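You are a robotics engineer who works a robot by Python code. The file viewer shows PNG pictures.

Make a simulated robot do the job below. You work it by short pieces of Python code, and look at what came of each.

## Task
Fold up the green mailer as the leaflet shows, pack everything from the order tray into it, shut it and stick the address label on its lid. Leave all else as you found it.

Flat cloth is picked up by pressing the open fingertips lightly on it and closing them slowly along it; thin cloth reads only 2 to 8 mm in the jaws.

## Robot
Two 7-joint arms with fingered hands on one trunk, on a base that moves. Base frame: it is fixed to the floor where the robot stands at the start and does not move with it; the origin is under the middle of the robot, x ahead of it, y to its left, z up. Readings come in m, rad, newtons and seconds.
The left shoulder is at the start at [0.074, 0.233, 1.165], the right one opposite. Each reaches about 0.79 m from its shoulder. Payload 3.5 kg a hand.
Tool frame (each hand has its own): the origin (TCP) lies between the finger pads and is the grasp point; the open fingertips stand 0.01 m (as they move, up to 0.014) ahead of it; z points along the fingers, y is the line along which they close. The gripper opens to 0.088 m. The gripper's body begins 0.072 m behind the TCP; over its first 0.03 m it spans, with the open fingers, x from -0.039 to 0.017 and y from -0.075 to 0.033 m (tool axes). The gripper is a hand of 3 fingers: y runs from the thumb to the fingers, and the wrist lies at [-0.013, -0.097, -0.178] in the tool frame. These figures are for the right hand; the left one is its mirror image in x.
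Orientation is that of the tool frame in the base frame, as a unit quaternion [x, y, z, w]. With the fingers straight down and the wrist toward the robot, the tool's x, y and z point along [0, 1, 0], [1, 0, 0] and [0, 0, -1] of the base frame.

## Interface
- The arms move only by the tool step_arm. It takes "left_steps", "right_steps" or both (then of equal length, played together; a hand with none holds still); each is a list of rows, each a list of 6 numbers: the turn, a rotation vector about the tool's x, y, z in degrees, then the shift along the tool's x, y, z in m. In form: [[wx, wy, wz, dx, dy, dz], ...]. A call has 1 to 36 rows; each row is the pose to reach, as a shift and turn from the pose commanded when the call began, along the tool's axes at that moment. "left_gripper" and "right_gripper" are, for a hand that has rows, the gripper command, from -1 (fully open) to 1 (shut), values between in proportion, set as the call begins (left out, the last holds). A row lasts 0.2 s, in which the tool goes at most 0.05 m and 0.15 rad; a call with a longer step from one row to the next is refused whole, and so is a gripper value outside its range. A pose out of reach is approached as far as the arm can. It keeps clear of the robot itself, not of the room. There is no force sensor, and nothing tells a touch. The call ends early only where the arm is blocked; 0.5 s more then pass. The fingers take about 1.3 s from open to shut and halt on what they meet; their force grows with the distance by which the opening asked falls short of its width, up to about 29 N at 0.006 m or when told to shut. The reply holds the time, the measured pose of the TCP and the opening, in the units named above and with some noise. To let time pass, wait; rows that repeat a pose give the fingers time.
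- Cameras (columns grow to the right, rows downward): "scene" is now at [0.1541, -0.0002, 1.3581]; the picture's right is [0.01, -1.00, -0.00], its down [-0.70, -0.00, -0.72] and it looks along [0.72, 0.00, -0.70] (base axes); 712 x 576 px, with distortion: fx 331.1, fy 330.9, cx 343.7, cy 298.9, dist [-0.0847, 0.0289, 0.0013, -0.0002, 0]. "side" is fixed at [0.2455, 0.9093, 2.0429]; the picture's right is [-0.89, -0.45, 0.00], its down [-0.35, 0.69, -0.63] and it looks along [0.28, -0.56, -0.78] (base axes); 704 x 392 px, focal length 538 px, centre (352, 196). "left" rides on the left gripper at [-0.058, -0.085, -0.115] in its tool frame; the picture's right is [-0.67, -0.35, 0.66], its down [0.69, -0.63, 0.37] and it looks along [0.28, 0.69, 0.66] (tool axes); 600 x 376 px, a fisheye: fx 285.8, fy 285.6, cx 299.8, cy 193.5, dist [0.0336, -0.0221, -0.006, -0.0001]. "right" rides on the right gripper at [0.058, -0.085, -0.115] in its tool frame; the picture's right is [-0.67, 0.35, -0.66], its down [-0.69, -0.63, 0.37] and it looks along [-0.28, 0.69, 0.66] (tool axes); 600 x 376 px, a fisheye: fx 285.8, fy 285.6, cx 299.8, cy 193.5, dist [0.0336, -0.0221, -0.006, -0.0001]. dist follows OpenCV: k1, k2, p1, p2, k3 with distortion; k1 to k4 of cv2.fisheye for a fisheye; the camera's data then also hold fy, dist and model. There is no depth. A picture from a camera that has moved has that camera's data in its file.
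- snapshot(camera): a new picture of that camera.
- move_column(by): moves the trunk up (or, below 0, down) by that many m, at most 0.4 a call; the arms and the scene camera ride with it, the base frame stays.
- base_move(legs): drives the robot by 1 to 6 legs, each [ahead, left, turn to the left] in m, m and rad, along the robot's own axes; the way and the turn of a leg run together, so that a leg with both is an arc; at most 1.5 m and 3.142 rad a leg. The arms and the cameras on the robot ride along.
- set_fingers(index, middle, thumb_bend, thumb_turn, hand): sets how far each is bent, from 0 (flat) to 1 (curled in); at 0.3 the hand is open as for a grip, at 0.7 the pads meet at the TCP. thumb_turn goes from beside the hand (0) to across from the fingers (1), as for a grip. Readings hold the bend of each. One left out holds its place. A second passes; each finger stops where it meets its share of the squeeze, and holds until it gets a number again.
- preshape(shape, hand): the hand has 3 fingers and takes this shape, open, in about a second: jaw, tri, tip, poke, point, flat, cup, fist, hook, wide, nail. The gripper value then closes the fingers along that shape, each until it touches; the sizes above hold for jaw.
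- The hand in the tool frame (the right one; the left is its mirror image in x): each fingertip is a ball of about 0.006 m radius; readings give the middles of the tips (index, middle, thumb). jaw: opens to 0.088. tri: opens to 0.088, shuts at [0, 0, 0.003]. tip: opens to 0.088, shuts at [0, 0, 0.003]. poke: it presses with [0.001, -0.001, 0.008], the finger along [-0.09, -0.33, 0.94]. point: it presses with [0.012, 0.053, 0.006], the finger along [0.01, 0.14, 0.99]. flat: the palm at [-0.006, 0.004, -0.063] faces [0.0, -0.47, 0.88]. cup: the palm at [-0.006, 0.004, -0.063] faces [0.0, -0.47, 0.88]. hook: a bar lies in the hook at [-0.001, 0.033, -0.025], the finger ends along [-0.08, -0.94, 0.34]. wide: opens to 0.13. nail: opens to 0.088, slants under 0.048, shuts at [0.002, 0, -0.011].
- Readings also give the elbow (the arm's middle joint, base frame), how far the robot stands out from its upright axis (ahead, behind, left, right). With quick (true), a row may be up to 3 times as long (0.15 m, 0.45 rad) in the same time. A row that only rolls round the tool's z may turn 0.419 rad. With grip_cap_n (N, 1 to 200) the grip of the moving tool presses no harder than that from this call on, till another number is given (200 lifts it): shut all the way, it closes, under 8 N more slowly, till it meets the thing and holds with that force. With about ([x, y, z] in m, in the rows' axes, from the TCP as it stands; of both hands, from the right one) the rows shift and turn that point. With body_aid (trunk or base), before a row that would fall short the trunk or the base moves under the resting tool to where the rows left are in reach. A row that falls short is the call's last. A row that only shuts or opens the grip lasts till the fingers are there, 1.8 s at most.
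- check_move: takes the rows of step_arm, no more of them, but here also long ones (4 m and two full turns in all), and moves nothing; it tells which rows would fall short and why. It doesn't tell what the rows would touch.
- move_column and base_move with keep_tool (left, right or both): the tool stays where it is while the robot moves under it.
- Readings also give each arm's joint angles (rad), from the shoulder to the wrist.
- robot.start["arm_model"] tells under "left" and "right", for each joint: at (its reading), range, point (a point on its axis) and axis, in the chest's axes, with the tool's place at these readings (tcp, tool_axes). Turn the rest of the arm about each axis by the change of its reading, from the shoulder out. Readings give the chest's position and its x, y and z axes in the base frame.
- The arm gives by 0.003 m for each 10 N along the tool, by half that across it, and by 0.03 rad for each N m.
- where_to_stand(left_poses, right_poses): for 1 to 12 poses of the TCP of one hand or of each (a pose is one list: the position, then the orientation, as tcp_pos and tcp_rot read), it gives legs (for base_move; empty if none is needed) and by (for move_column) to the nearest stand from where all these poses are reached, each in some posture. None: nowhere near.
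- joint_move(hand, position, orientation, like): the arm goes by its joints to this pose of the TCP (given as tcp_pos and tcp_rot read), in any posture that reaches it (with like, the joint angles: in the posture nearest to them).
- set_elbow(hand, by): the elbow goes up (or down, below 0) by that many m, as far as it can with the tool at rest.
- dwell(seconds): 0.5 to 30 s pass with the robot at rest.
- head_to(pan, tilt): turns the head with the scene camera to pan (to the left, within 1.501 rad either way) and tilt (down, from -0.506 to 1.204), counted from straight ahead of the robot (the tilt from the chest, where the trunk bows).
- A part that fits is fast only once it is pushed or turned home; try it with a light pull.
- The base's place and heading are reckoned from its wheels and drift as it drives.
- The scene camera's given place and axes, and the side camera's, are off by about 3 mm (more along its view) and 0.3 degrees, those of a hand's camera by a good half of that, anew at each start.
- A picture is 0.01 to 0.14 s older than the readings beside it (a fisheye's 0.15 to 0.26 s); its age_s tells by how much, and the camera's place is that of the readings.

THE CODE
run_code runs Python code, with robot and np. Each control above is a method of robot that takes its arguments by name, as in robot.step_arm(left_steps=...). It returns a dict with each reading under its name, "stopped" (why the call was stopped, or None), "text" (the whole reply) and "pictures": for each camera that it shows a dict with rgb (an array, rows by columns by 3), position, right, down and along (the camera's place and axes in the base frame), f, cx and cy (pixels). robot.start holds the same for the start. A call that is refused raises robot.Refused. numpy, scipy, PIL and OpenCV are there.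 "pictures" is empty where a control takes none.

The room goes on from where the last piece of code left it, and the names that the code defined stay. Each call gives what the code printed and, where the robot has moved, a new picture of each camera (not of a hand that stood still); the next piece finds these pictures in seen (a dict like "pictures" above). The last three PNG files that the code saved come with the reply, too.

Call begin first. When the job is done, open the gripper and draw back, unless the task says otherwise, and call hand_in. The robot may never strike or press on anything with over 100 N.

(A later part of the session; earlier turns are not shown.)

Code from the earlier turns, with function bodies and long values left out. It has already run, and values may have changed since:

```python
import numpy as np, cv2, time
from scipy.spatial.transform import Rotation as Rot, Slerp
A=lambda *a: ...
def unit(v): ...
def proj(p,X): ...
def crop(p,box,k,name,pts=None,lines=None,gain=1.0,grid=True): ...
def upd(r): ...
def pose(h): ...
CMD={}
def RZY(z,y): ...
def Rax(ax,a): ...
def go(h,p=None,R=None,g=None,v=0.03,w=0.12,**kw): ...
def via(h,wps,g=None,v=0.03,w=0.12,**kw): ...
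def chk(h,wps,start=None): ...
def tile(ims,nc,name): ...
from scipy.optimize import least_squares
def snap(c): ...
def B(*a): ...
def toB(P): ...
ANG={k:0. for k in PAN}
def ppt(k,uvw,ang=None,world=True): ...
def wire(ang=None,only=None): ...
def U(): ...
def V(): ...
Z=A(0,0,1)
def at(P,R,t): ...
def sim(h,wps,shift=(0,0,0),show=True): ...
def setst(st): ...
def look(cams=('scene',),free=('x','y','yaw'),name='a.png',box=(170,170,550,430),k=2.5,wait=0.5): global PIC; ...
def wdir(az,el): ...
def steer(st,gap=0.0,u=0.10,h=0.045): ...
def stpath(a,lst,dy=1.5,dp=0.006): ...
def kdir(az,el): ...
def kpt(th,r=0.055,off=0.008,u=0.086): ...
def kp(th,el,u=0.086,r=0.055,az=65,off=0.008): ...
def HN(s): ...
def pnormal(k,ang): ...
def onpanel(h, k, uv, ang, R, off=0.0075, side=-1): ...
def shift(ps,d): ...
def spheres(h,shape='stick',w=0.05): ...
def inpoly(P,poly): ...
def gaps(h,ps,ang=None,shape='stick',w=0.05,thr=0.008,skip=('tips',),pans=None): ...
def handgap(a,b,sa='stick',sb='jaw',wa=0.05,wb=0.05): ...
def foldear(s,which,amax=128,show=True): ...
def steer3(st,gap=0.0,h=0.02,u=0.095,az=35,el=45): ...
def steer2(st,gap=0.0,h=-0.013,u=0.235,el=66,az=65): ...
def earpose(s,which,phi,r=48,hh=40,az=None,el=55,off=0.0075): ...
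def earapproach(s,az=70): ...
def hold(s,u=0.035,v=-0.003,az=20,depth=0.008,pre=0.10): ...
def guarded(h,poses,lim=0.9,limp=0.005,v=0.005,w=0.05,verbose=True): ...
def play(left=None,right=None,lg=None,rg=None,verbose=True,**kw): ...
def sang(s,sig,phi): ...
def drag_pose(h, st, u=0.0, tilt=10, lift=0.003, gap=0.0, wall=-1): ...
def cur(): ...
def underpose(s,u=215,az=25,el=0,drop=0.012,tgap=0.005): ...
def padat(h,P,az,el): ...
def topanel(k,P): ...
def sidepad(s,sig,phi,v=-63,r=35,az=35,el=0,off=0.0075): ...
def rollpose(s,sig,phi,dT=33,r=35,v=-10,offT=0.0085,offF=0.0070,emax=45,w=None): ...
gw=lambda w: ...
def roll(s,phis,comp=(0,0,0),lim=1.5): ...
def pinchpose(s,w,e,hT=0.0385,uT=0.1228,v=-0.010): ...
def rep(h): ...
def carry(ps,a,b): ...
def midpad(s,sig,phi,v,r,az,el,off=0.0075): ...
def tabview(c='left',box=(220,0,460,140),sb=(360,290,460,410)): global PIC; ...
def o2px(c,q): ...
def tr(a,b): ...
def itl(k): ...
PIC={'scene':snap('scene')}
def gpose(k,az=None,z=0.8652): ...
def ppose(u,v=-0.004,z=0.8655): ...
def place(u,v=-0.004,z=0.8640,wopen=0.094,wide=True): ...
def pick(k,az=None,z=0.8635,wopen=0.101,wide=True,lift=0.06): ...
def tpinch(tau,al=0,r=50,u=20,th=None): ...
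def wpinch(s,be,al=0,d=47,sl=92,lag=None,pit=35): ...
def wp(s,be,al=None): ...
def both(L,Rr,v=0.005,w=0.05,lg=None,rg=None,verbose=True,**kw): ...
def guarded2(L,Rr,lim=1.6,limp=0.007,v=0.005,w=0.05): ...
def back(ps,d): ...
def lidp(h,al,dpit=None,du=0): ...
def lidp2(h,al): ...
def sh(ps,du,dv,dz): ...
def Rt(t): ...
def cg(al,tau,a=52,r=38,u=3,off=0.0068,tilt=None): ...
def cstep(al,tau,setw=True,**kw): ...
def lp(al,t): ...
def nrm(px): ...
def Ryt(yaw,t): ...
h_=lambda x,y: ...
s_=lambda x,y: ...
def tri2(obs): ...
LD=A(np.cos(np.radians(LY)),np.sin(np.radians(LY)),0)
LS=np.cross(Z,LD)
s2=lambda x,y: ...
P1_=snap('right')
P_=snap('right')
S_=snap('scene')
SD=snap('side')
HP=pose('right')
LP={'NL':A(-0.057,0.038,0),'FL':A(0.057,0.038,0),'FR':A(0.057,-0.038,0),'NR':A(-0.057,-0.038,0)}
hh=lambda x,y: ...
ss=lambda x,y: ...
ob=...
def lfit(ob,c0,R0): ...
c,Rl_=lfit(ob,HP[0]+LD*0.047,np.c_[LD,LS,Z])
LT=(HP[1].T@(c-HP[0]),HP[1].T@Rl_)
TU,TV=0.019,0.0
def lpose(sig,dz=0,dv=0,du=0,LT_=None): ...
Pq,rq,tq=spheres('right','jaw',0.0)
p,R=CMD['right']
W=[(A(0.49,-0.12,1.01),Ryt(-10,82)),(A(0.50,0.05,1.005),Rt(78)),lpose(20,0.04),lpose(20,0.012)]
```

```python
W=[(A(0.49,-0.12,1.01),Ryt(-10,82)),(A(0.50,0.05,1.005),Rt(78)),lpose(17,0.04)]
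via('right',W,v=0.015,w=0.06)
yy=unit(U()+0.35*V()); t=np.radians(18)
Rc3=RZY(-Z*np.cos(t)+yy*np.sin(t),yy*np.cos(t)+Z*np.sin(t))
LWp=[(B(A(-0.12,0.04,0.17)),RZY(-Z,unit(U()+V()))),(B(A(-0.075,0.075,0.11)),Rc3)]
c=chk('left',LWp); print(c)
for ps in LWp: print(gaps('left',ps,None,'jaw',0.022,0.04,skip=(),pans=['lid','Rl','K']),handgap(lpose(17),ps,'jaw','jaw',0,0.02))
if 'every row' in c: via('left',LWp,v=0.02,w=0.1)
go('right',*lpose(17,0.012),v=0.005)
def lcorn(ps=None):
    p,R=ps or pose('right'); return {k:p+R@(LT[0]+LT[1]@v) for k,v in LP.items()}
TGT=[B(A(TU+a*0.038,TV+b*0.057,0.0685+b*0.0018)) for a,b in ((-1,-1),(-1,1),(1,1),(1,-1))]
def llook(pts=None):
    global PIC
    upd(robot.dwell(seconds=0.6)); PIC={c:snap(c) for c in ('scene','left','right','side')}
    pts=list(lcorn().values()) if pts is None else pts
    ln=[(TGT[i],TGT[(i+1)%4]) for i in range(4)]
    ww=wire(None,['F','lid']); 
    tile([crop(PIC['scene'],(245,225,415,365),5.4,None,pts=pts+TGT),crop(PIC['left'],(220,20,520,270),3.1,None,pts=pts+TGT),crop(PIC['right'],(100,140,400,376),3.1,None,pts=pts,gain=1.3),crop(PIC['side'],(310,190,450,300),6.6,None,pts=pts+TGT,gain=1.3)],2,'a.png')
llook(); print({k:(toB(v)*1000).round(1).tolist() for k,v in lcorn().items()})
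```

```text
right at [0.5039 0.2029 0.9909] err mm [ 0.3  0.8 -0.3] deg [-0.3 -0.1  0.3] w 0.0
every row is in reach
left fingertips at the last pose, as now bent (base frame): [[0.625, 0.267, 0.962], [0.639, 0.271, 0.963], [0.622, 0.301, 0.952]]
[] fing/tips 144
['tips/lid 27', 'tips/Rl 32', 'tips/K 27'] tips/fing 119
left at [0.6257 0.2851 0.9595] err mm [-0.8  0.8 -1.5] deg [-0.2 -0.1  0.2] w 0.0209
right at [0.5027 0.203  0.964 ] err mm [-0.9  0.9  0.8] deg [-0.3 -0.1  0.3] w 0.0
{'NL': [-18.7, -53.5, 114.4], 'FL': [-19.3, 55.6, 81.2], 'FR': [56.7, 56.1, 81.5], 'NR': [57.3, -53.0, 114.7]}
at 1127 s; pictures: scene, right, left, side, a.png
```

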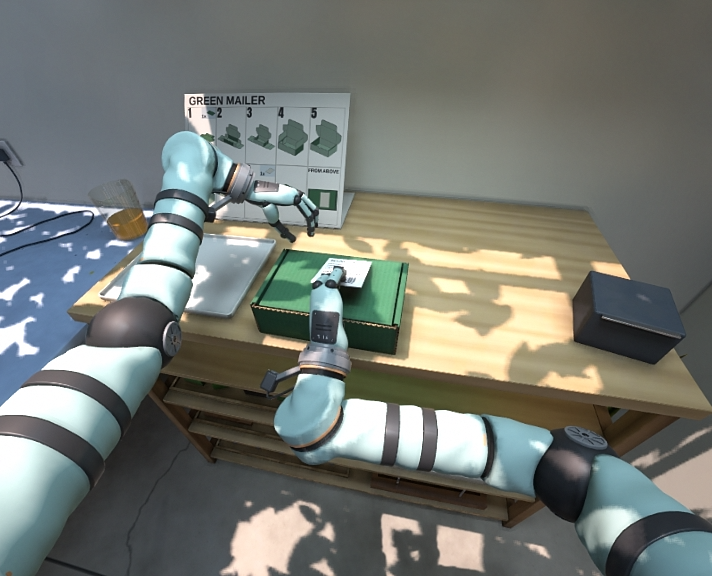

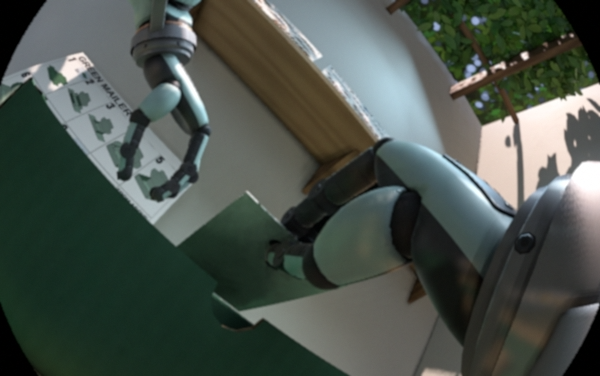

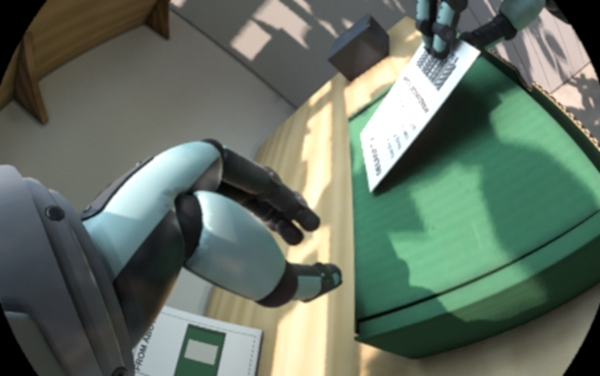

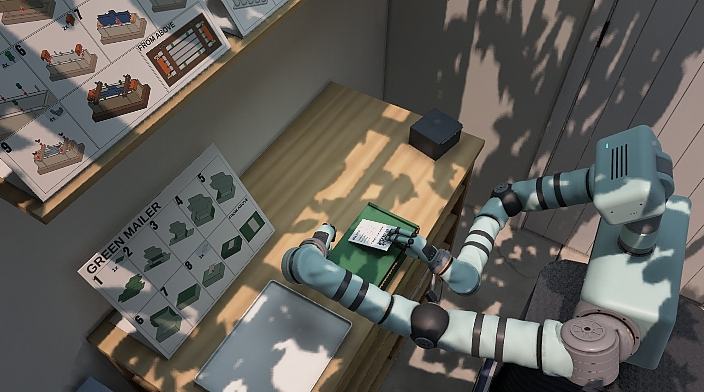

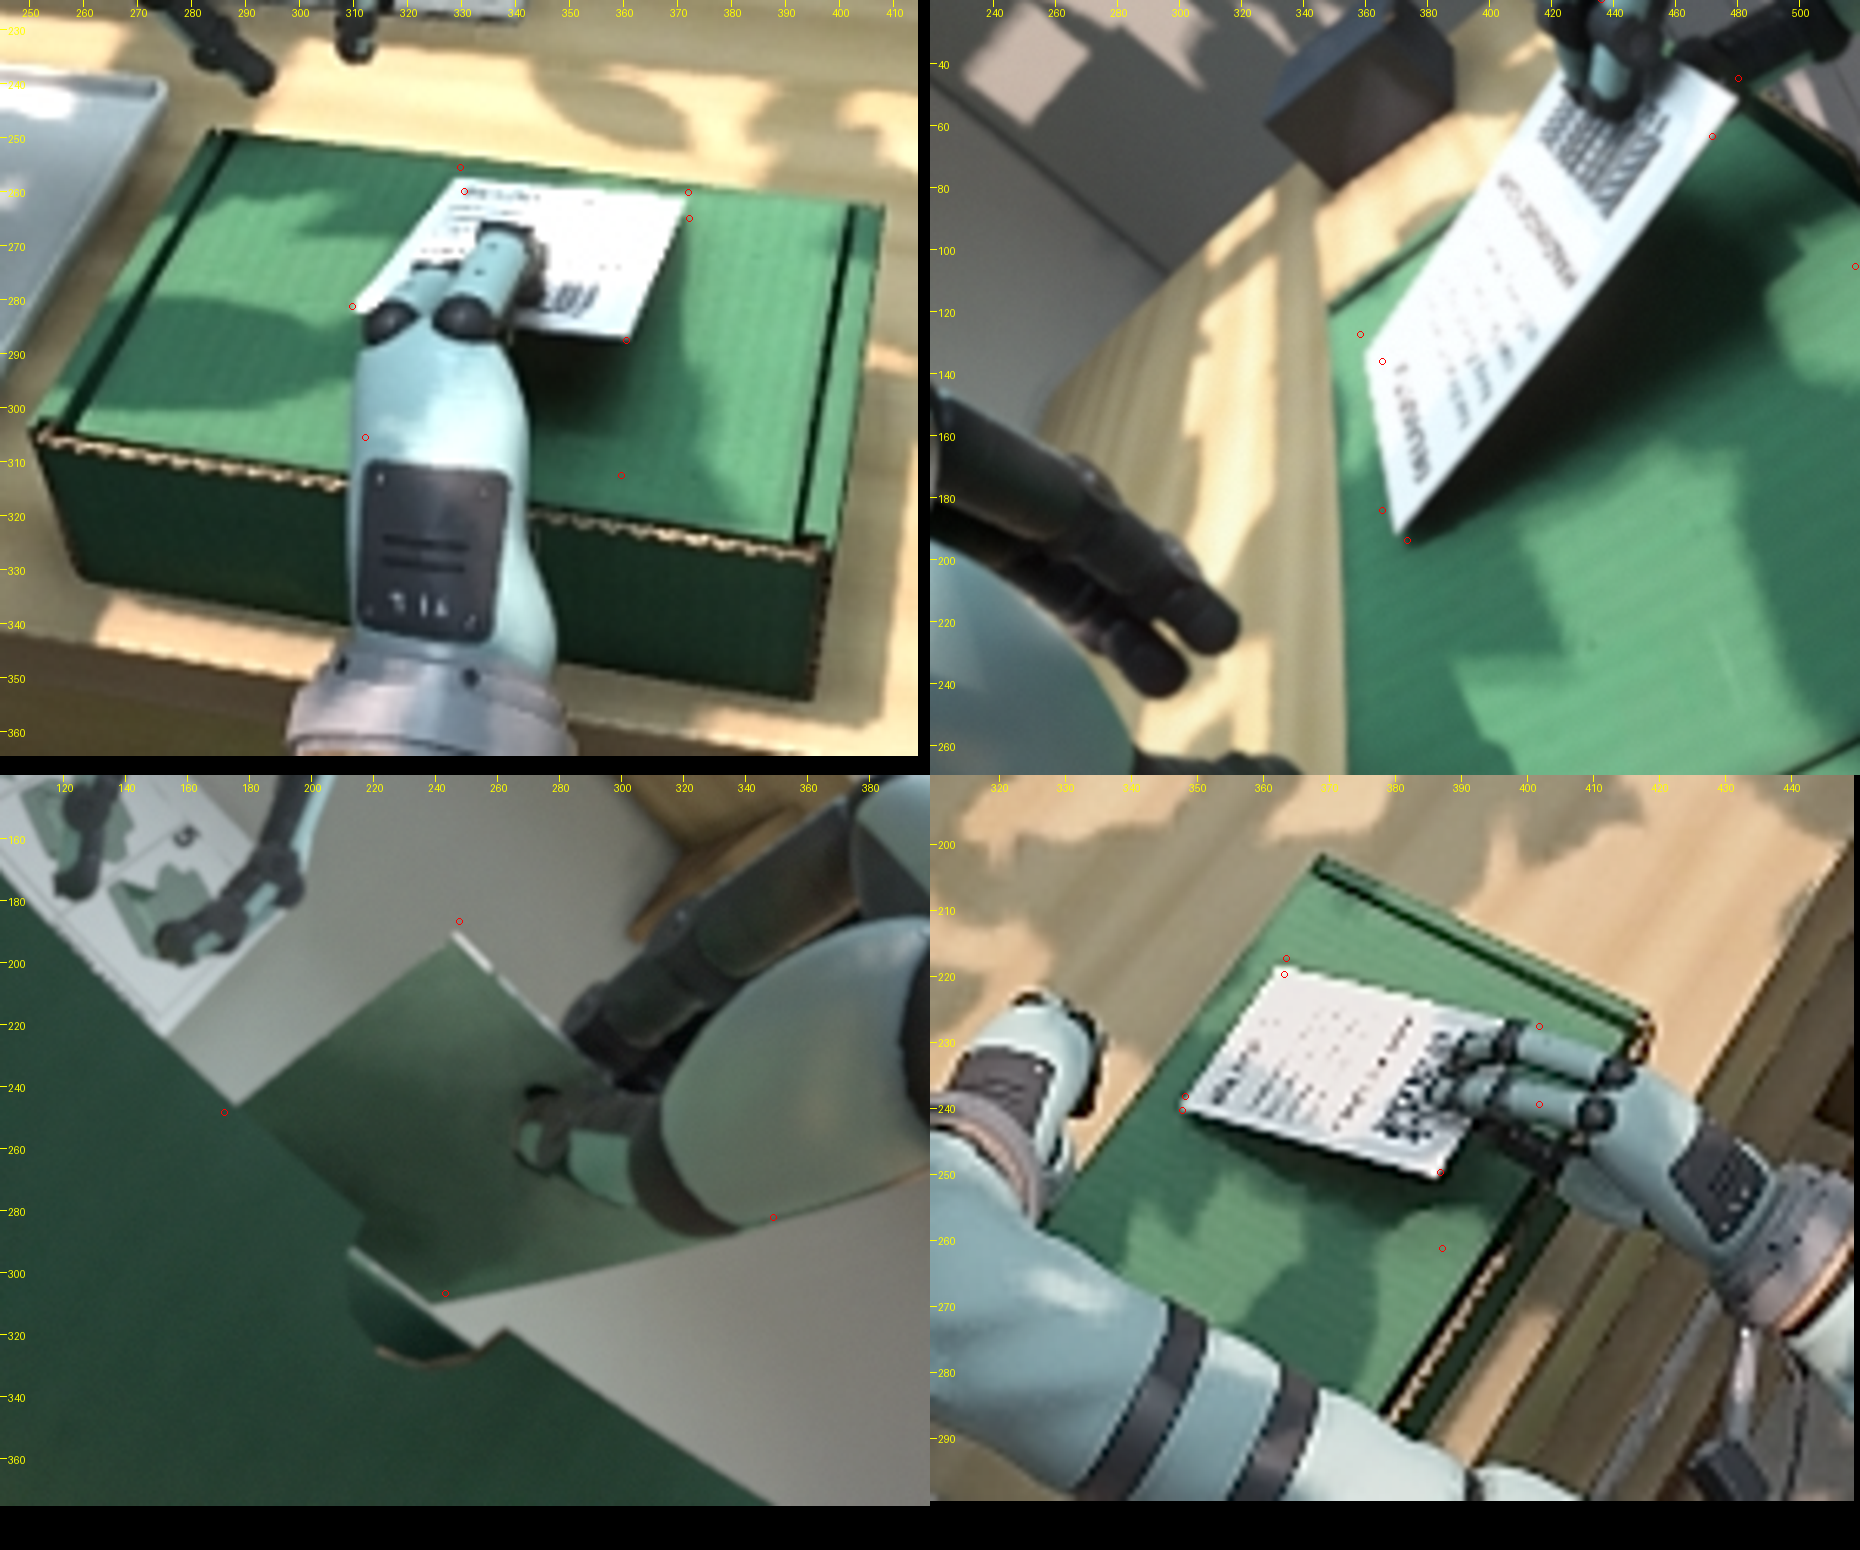

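```python
sc=lambda x,y:(245+x/5.4-0.5,225+y/5.4-0.5); lc=lambda x,y:(220+x/3.1-0.5,20+y/3.1-0.5); rc=lambda x,y:(100+x/3.1-0.5,140+y/3.1-0.5)
ob=[(PIC['scene'],'FL',sc(455,178)),(PIC['scene'],'FR',sc(688,199)),(PIC['scene'],'NR',sc(631,340)),
    (PIC['left'],'FL',lc(467,537)),(PIC['left'],'FR',lc(435,351)),(PIC['left'],'NL',lc(809,100)),
    (PIC['right'],'NL',hh(418,181)),(PIC['right'],'FL',hh(146,401)),(PIC['right'],'FR',hh(406,610)),(PIC['right'],'NR',hh(782,527))]
p,R=pose('right')
c,Rl_=lfit(ob,p+R@LT[0],R@LT[1])
print({k:(toB(c+Rl_@v)*1000).round(1).tolist() for k,v in LP.items()})
print('cam in tool now',(R.T@(A(PIC['right']['position'])-p)*1000).round(1),'before',(HP[1].T@(A(P_['position'])-HP[0])*1000).round(1))
for i in range(4):
    upd(robot.dwell(seconds=0.5)); q=snap('right'); p2,R2_=pose('right'); print((toB(p2)*1000).round(1),(toB(A(q['position']))*1000).round(1))
```

```text
res [ 0.8 -0.1 -0.2 -0.2 -0.4 -0.  -1.3 -3.8 -0.2 -1.3  0.3 -2.5 -1.4  1.5 -2.3  1.1 -2.8  0.4 -1.3 -1. ]
{'NL': [-18.4, -52.4, 111.9], 'FL': [-20.0, 56.0, 76.9], 'FR': [55.9, 57.6, 78.1], 'NR': [57.6, -50.9, 113.2]}
cam in tool now [  56.3  -84.3 -113.1] before [  56.7  -82.6 -114. ]
[ 17.6 -41.5 111.2] [ -33.3 -174.5   58. ]
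[ 17.6 -41.6 111.2] [ -33.3 -174.5   57.9]
[ 17.6 -41.6 111.2] [ -33.2 -174.5   58. ]
[ 17.6 -41.6 111.2] [ -33.3 -174.5   57.9]
at 1129 s; pictures: scene, side
```

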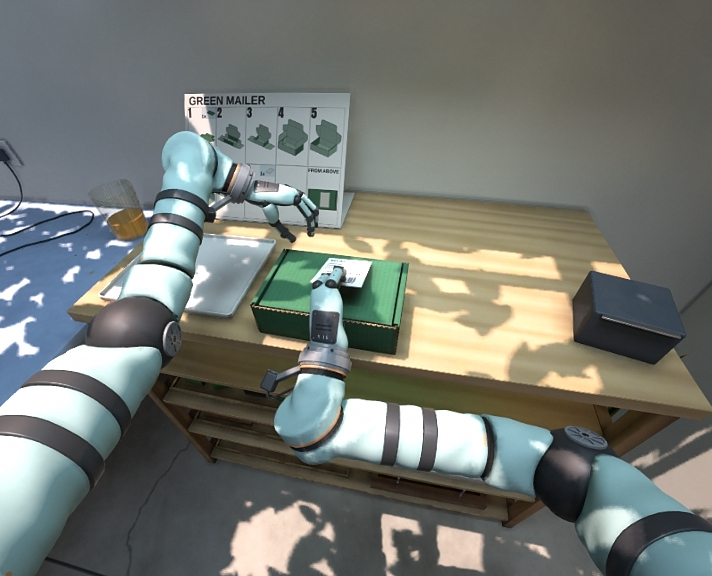

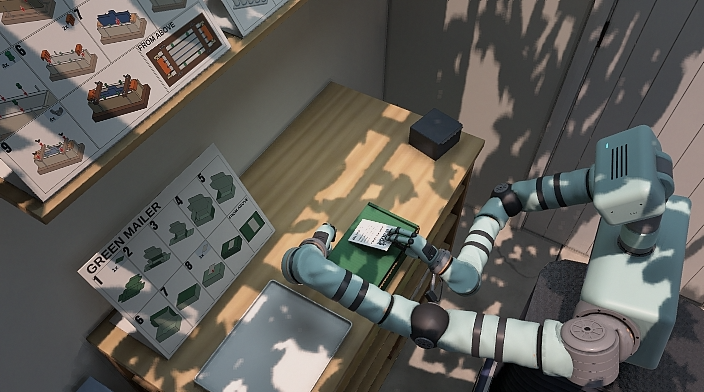

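```python
pc,Rc_=CMD['right']; LT=(Rc_.T@(c-pc),Rc_.T@Rl_)
ps=lpose(17,0.005); print((ps[0]-pc)*1000,np.degrees(Rot.from_matrix(ps[1]@Rc_.T).as_rotvec()).round(2), gaps('right',lpose(17,-0.001),None,'jaw',0.0,0.03,skip=(),pans=['F','lid']))
guarded('right',[lpose(17,0.005),lpose(17,0.002),lpose(17,-0.0005)],lim=1.0,limp=0.005,v=0.0015,w=0.02)
llook(pts=[]); rep('right')
```

```text
[-0.3044  0.411  -3.7013] [ 0.85 -0.99 -1.17] ['thumb/F 14', 'thumb/lid 19']
0 [ 1.1 -1.1  0.6] [-0.1  0.1  0.4] | 1 [-0.6 -0.6  0. ] [-0.1  0.1  0.4] | 2 [-0.8  0.5 -0.5] [-0.1  0.1  0.4] | 
right w 0.0000 [-0.8  0.5 -0.5] [-0.1  0.1  0.4] [[11.6, -38.4, 104.7], [24.9, -38.2, 105.0], [15.9, -41.6, 94.8]] [0.71, 0.71, 0.7, 1.0]
at 1132 s; pictures: scene, right, side, a.png
```

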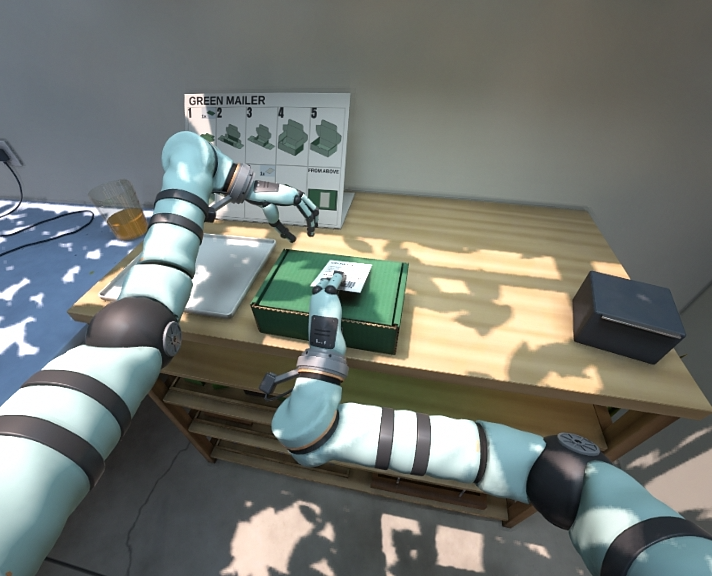

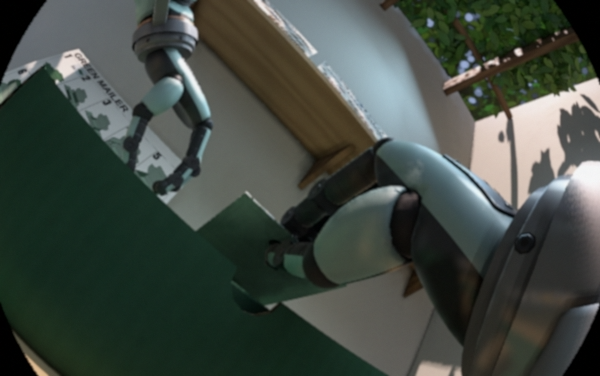

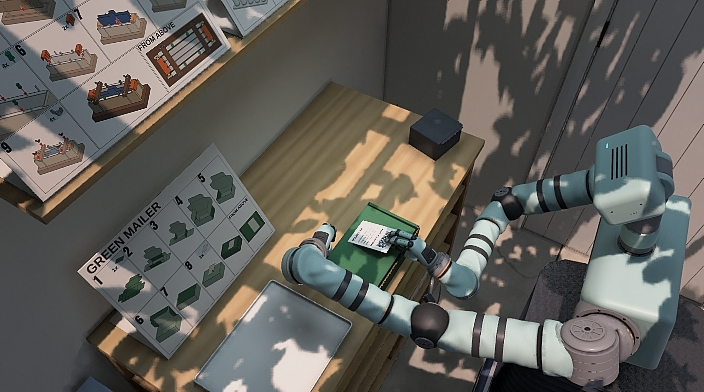

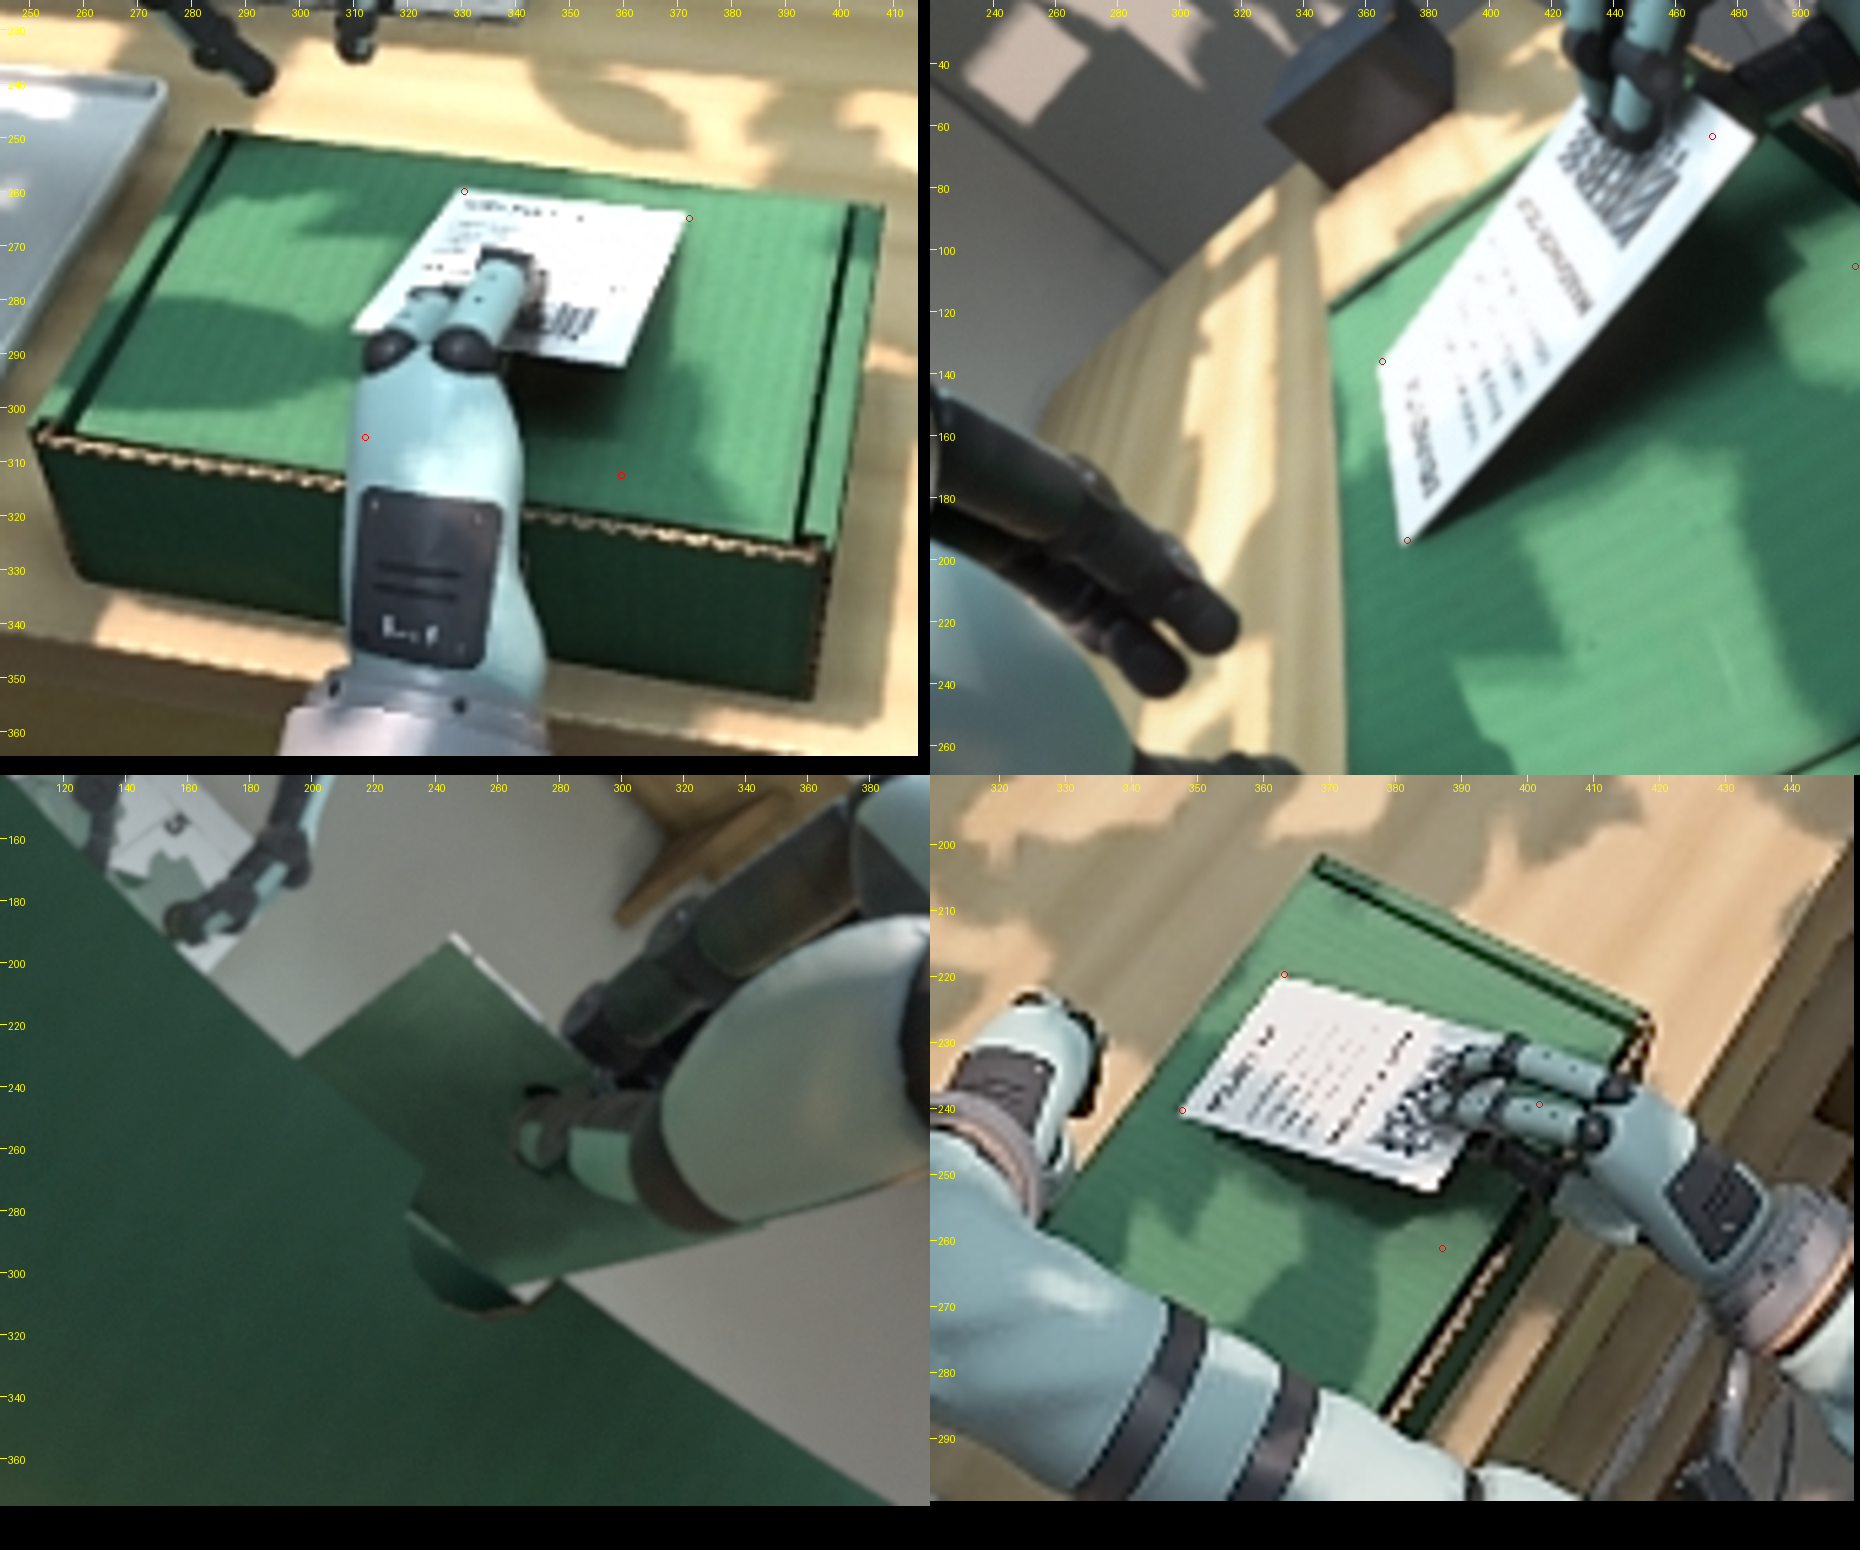

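```python
C0=CMD['right']; FE=B(A(TU,TV+0.057,0.070)); PINCH=A(0,0,0.0025); Pp0=C0[0]+C0[1]@PINCH; UX=U().copy()
def lowp(dsig,dp): return at(FE+Rax(UX,dsig)@(Pp0-FE),Rax(UX,-dp)@C0[1],PINCH)
PS=[lowp(1.5,1),lowp(3,3),lowp(4.5,5),lowp(6,7)]
for ps in PS: print((toB(ps[0])*1000).round(1),ps[1][:,2].round(2),gaps('right',ps,None,'jaw',0.0,0.03,skip=(),pans=['F','lid']))
guarded('right',PS,lim=1.0,limp=0.005,v=0.0015,w=0.02)
llook(pts=[]); rep('right')
```

```text
[ 17.  -41.6 100.5] [ 0.96 -0.07 -0.26] ['thumb/F 13', 'thumb/lid 18']
[ 17.  -42.3  98.1] [ 0.95 -0.07 -0.29] ['thumb/F 12', 'thumb/lid 17']
[ 17.  -43.   95.6] [ 0.94 -0.07 -0.33] ['thumb/F 11', 'thumb/lid 15']
[ 17.  -43.5  93.1] [ 0.93 -0.07 -0.36] ['thumb/F 9', 'thumb/lid 13']
0 [-0.4  0.3 -1.4] [0.2 0.1 0.3] | 1 [-1.6 -0.7 -1.7] [-0.1  0.   0.4] | 2 [-1.5 -0.3 -0.9] [0.2 0.  0.5] | 3 [-0.7 -0.5 -1. ] [0.  0.  0.6] | 
right w 0.0000 [-0.7 -0.5 -0.9] [0.1 0.  0.5] [[12.6, -40.7, 94.0], [25.9, -40.4, 94.3], [16.9, -45.1, 84.5]] [0.71, 0.71, 0.7, 1.0]
at 1135 s; pictures: scene, right, side, a.png
```

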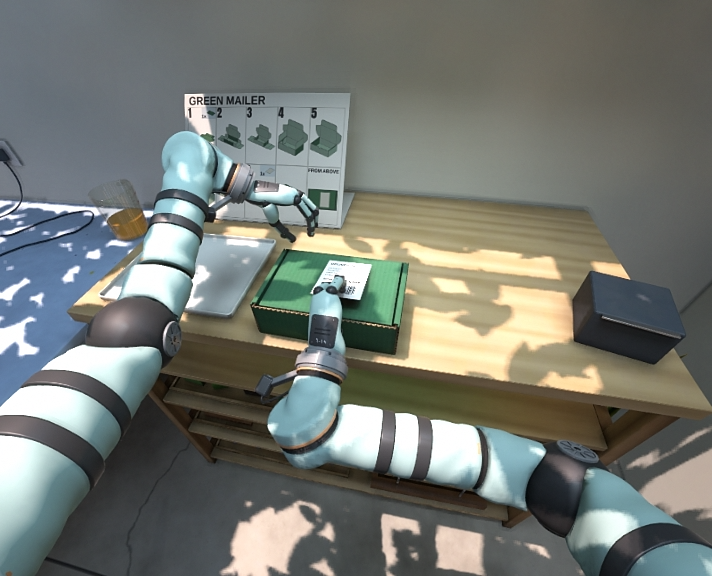

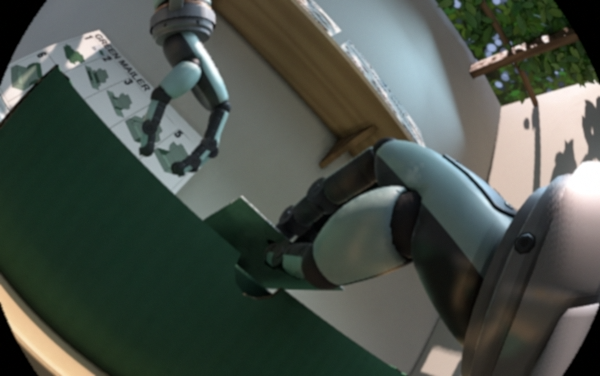

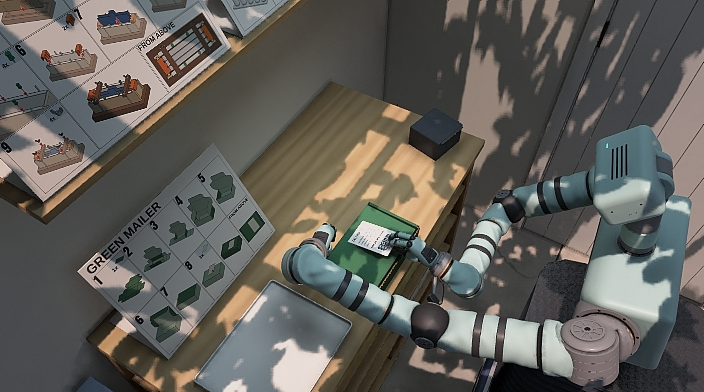

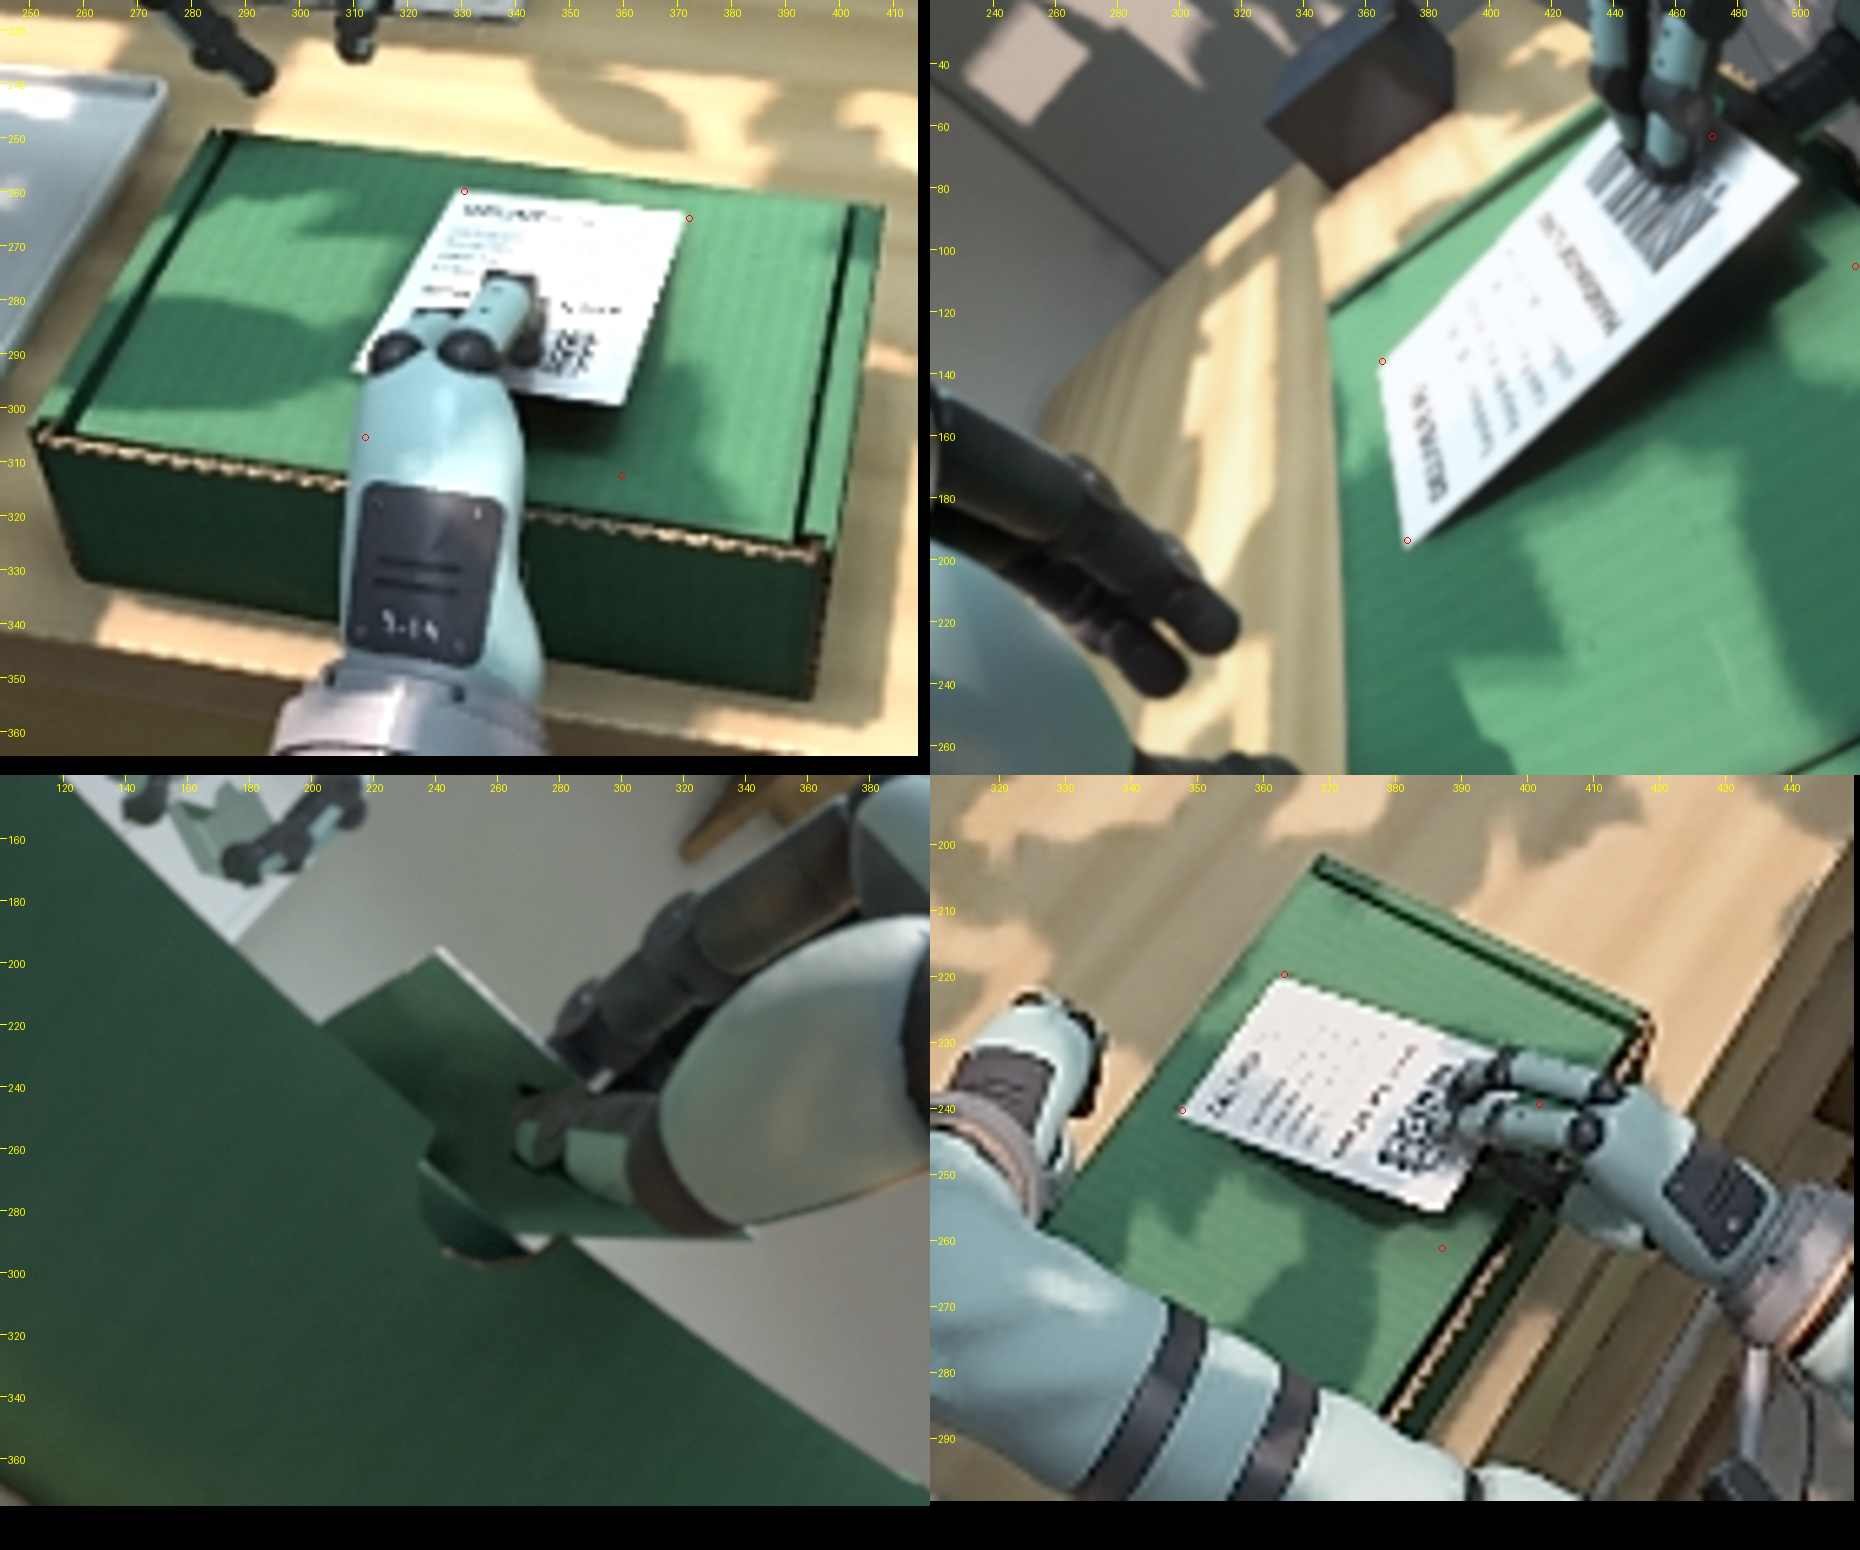

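```python
upd(robot.set_fingers(index=0.58,middle=0.58,hand='right')); rep('right')
PA={c:snap(c) for c in ('scene','left')}
p,R=CMD['right']; go('right',p-V()*0.005,R,v=0.001,verbose=False); rep('right')
upd(robot.dwell(seconds=0.6)); PB={c:snap(c) for c in ('scene','left')}
tile([crop(q['scene'],(285,240,400,335),7.5,None,pts=TGT) for q in (PA,PB)]+[crop(q['left'],(330,20,540,215),4.1,None,pts=TGT) for q in (PA,PB)],2,'a.png')
```

```text
right w 0.0041 [-0.7 -0.5 -0.9] [0.  0.  0.3] [[12.4, -35.6, 101.4], [26.9, -35.1, 106.2], [16.9, -45.1, 84.5]] [0.61, 0.61, 0.71, 1.0]
right w 0.0158 [-0.6 -0.2 -0.7] [ 0.2 -0.   0.3] [[12.6, -34.7, 113.5], [26.1, -38.4, 109.3], [16.5, -50.0, 84.7]] [0.51, 0.57, 0.72, 1.0]
at 1139 s; pictures: scene, right, side, a.png
```

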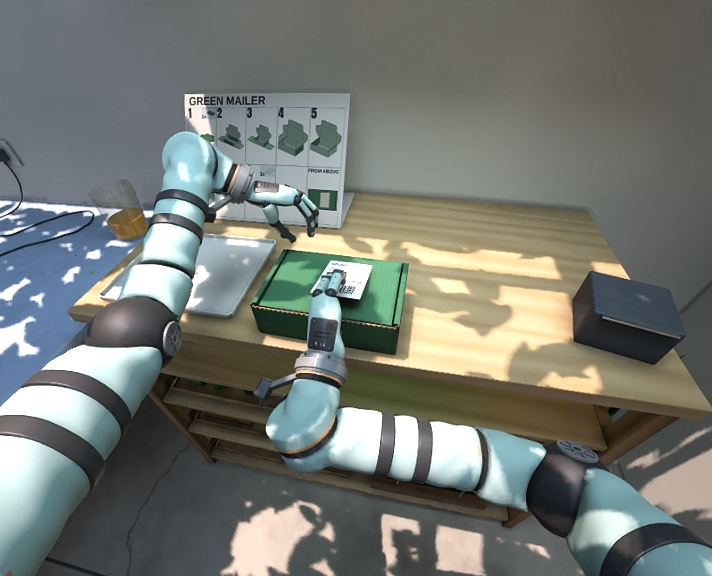

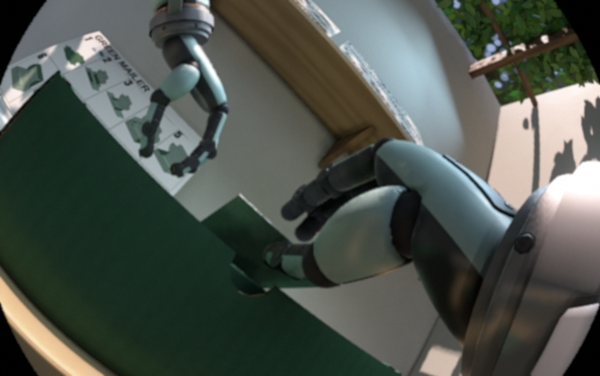

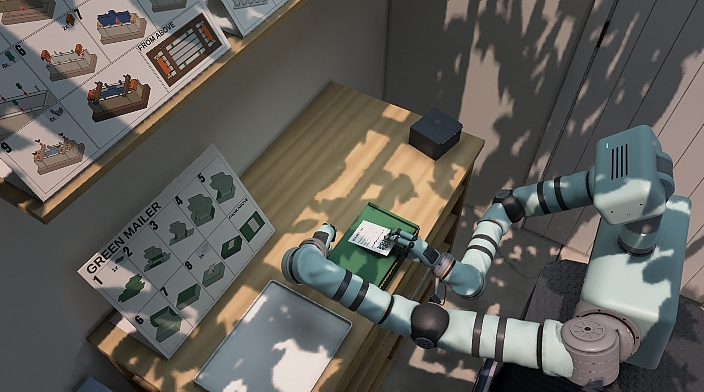

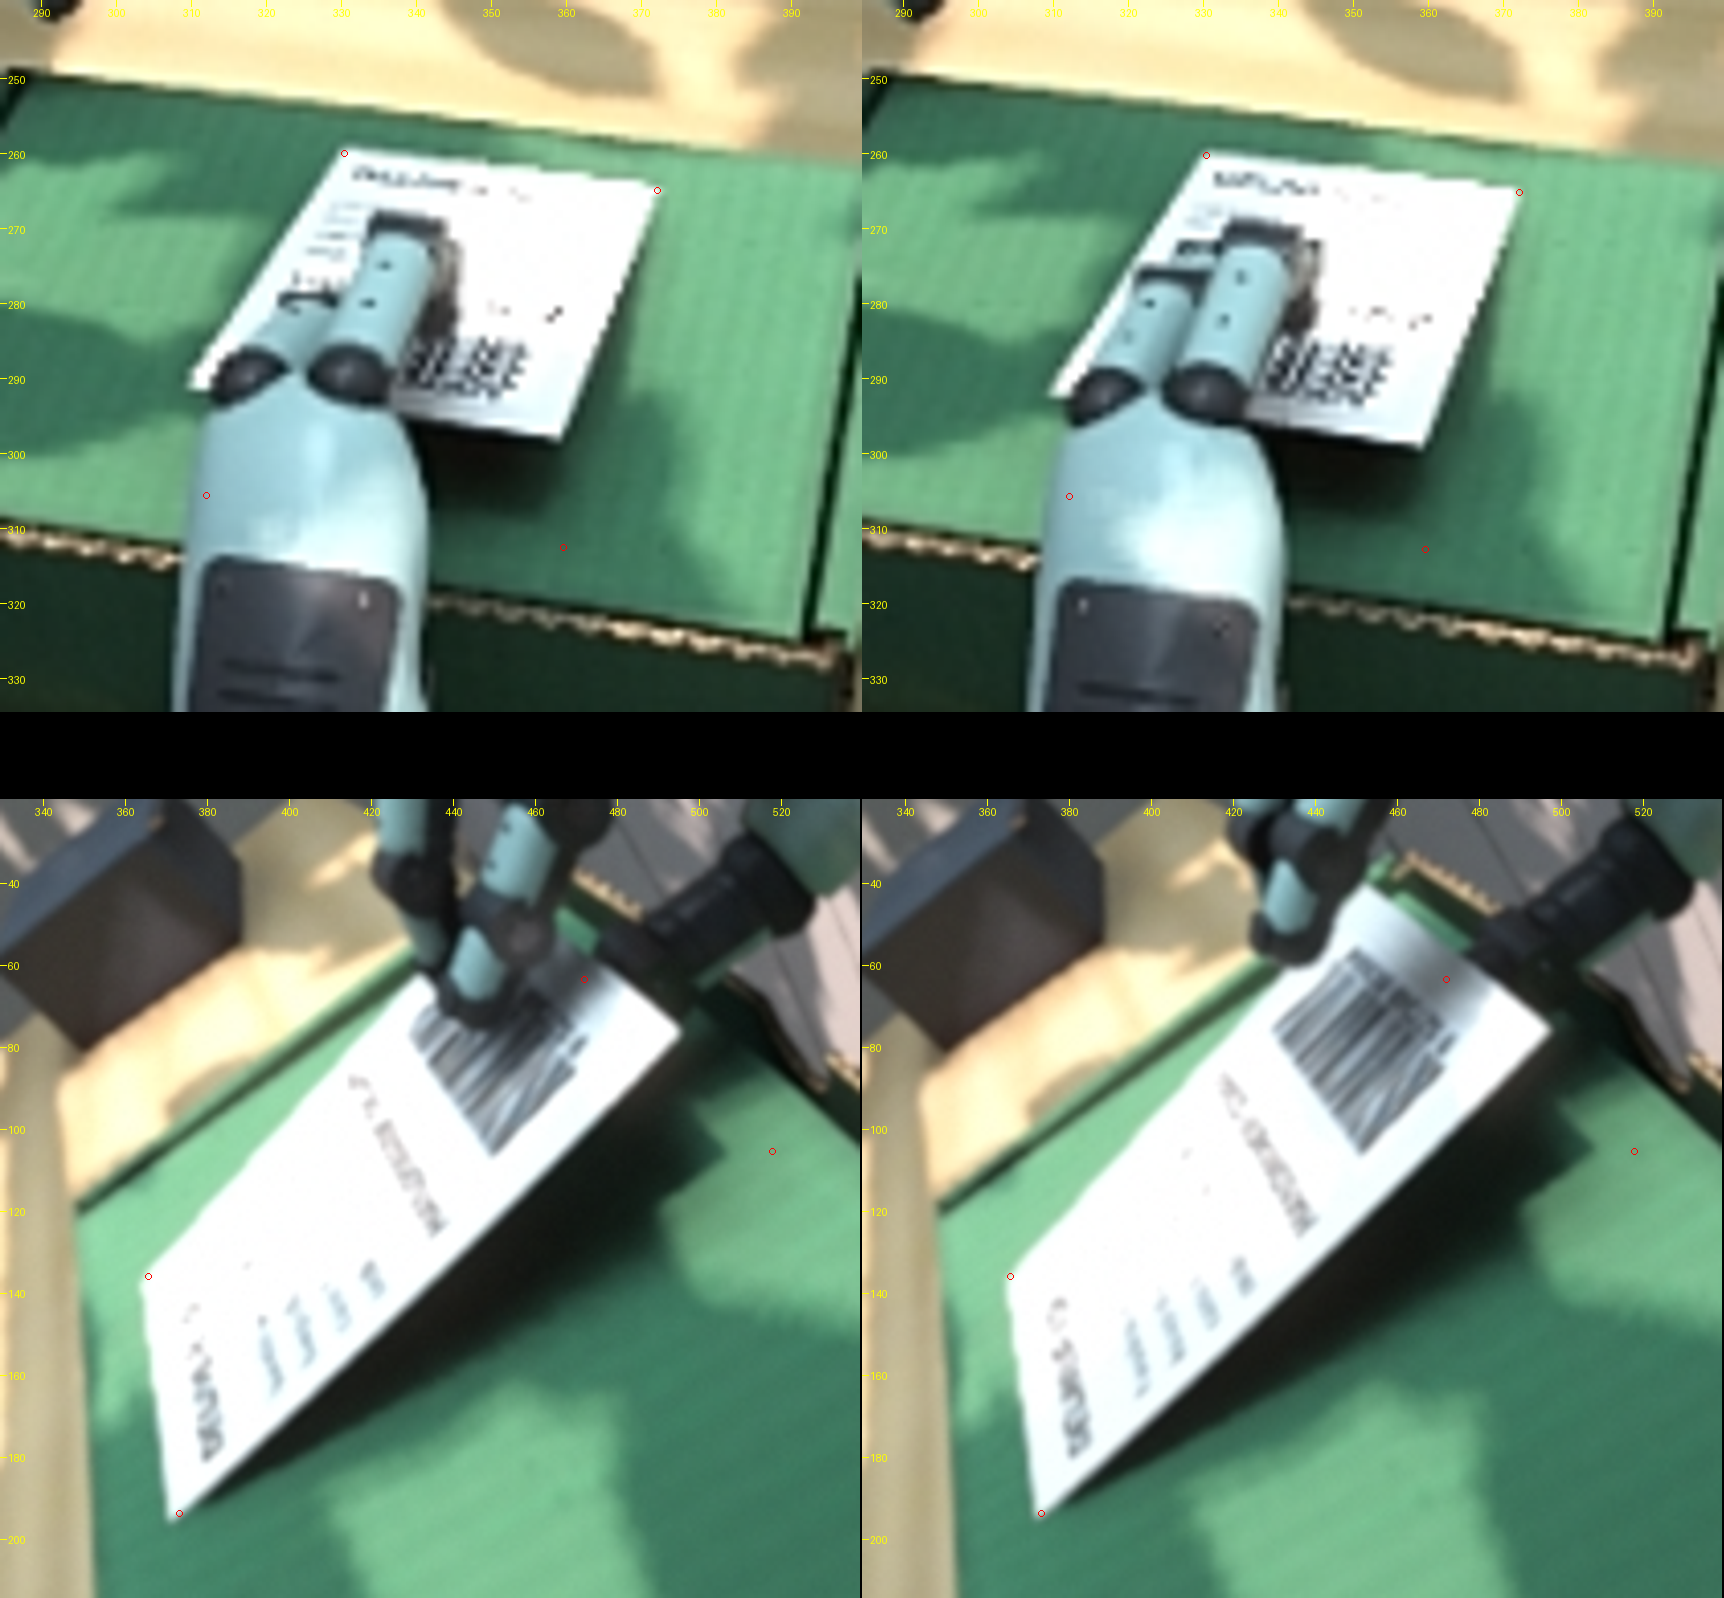

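```python
p,R=CMD['right']; go('right',p-V()*0.008-Z*0.001,R,v=0.001,verbose=False); rep('right')
PA={c:snap(c) for c in ('scene','left')}
go('right',p-V()*0.02-Z*0.001,R,v=0.001,verbose=False); rep('right')
go('right',p-V()*0.04+Z*0.006,R,v=0.004,verbose=False); rep('right')
upd(robot.dwell(seconds=0.6)); PB={c:snap(c) for c in ('scene','left')}
tile([crop(q['scene'],(285,240,400,335),7.5,None,pts=TGT) for q in (PA,PB)]+[crop(q['left'],(330,20,540,215),4.1,None,pts=TGT) for q in (PA,PB)],2,'a.png')
```

```text
right w 0.0168 [-0.7  0.3 -2.2] [0.  0.  0.3] [[12.1, -42.9, 111.0], [25.6, -46.6, 106.8], [16.0, -58.2, 82.2]] [0.5, 0.57, 0.72, 1.0]
right w 0.0168 [ 0.3  0.6 -0. ] [0.1 0.  0.2] [[11.8, -53.8, 113.2], [25.3, -57.5, 109.0], [15.7, -69.2, 84.4]] [0.5, 0.57, 0.72, 1.0]
right w 0.0168 [-1.8 -0.5  0.1] [0.  0.  0.3] [[13.0, -75.9, 120.3], [26.5, -79.6, 116.1], [17.0, -91.3, 91.5]] [0.5, 0.57, 0.72, 1.0]
at 1146 s; pictures: scene, right, side, a.png
```

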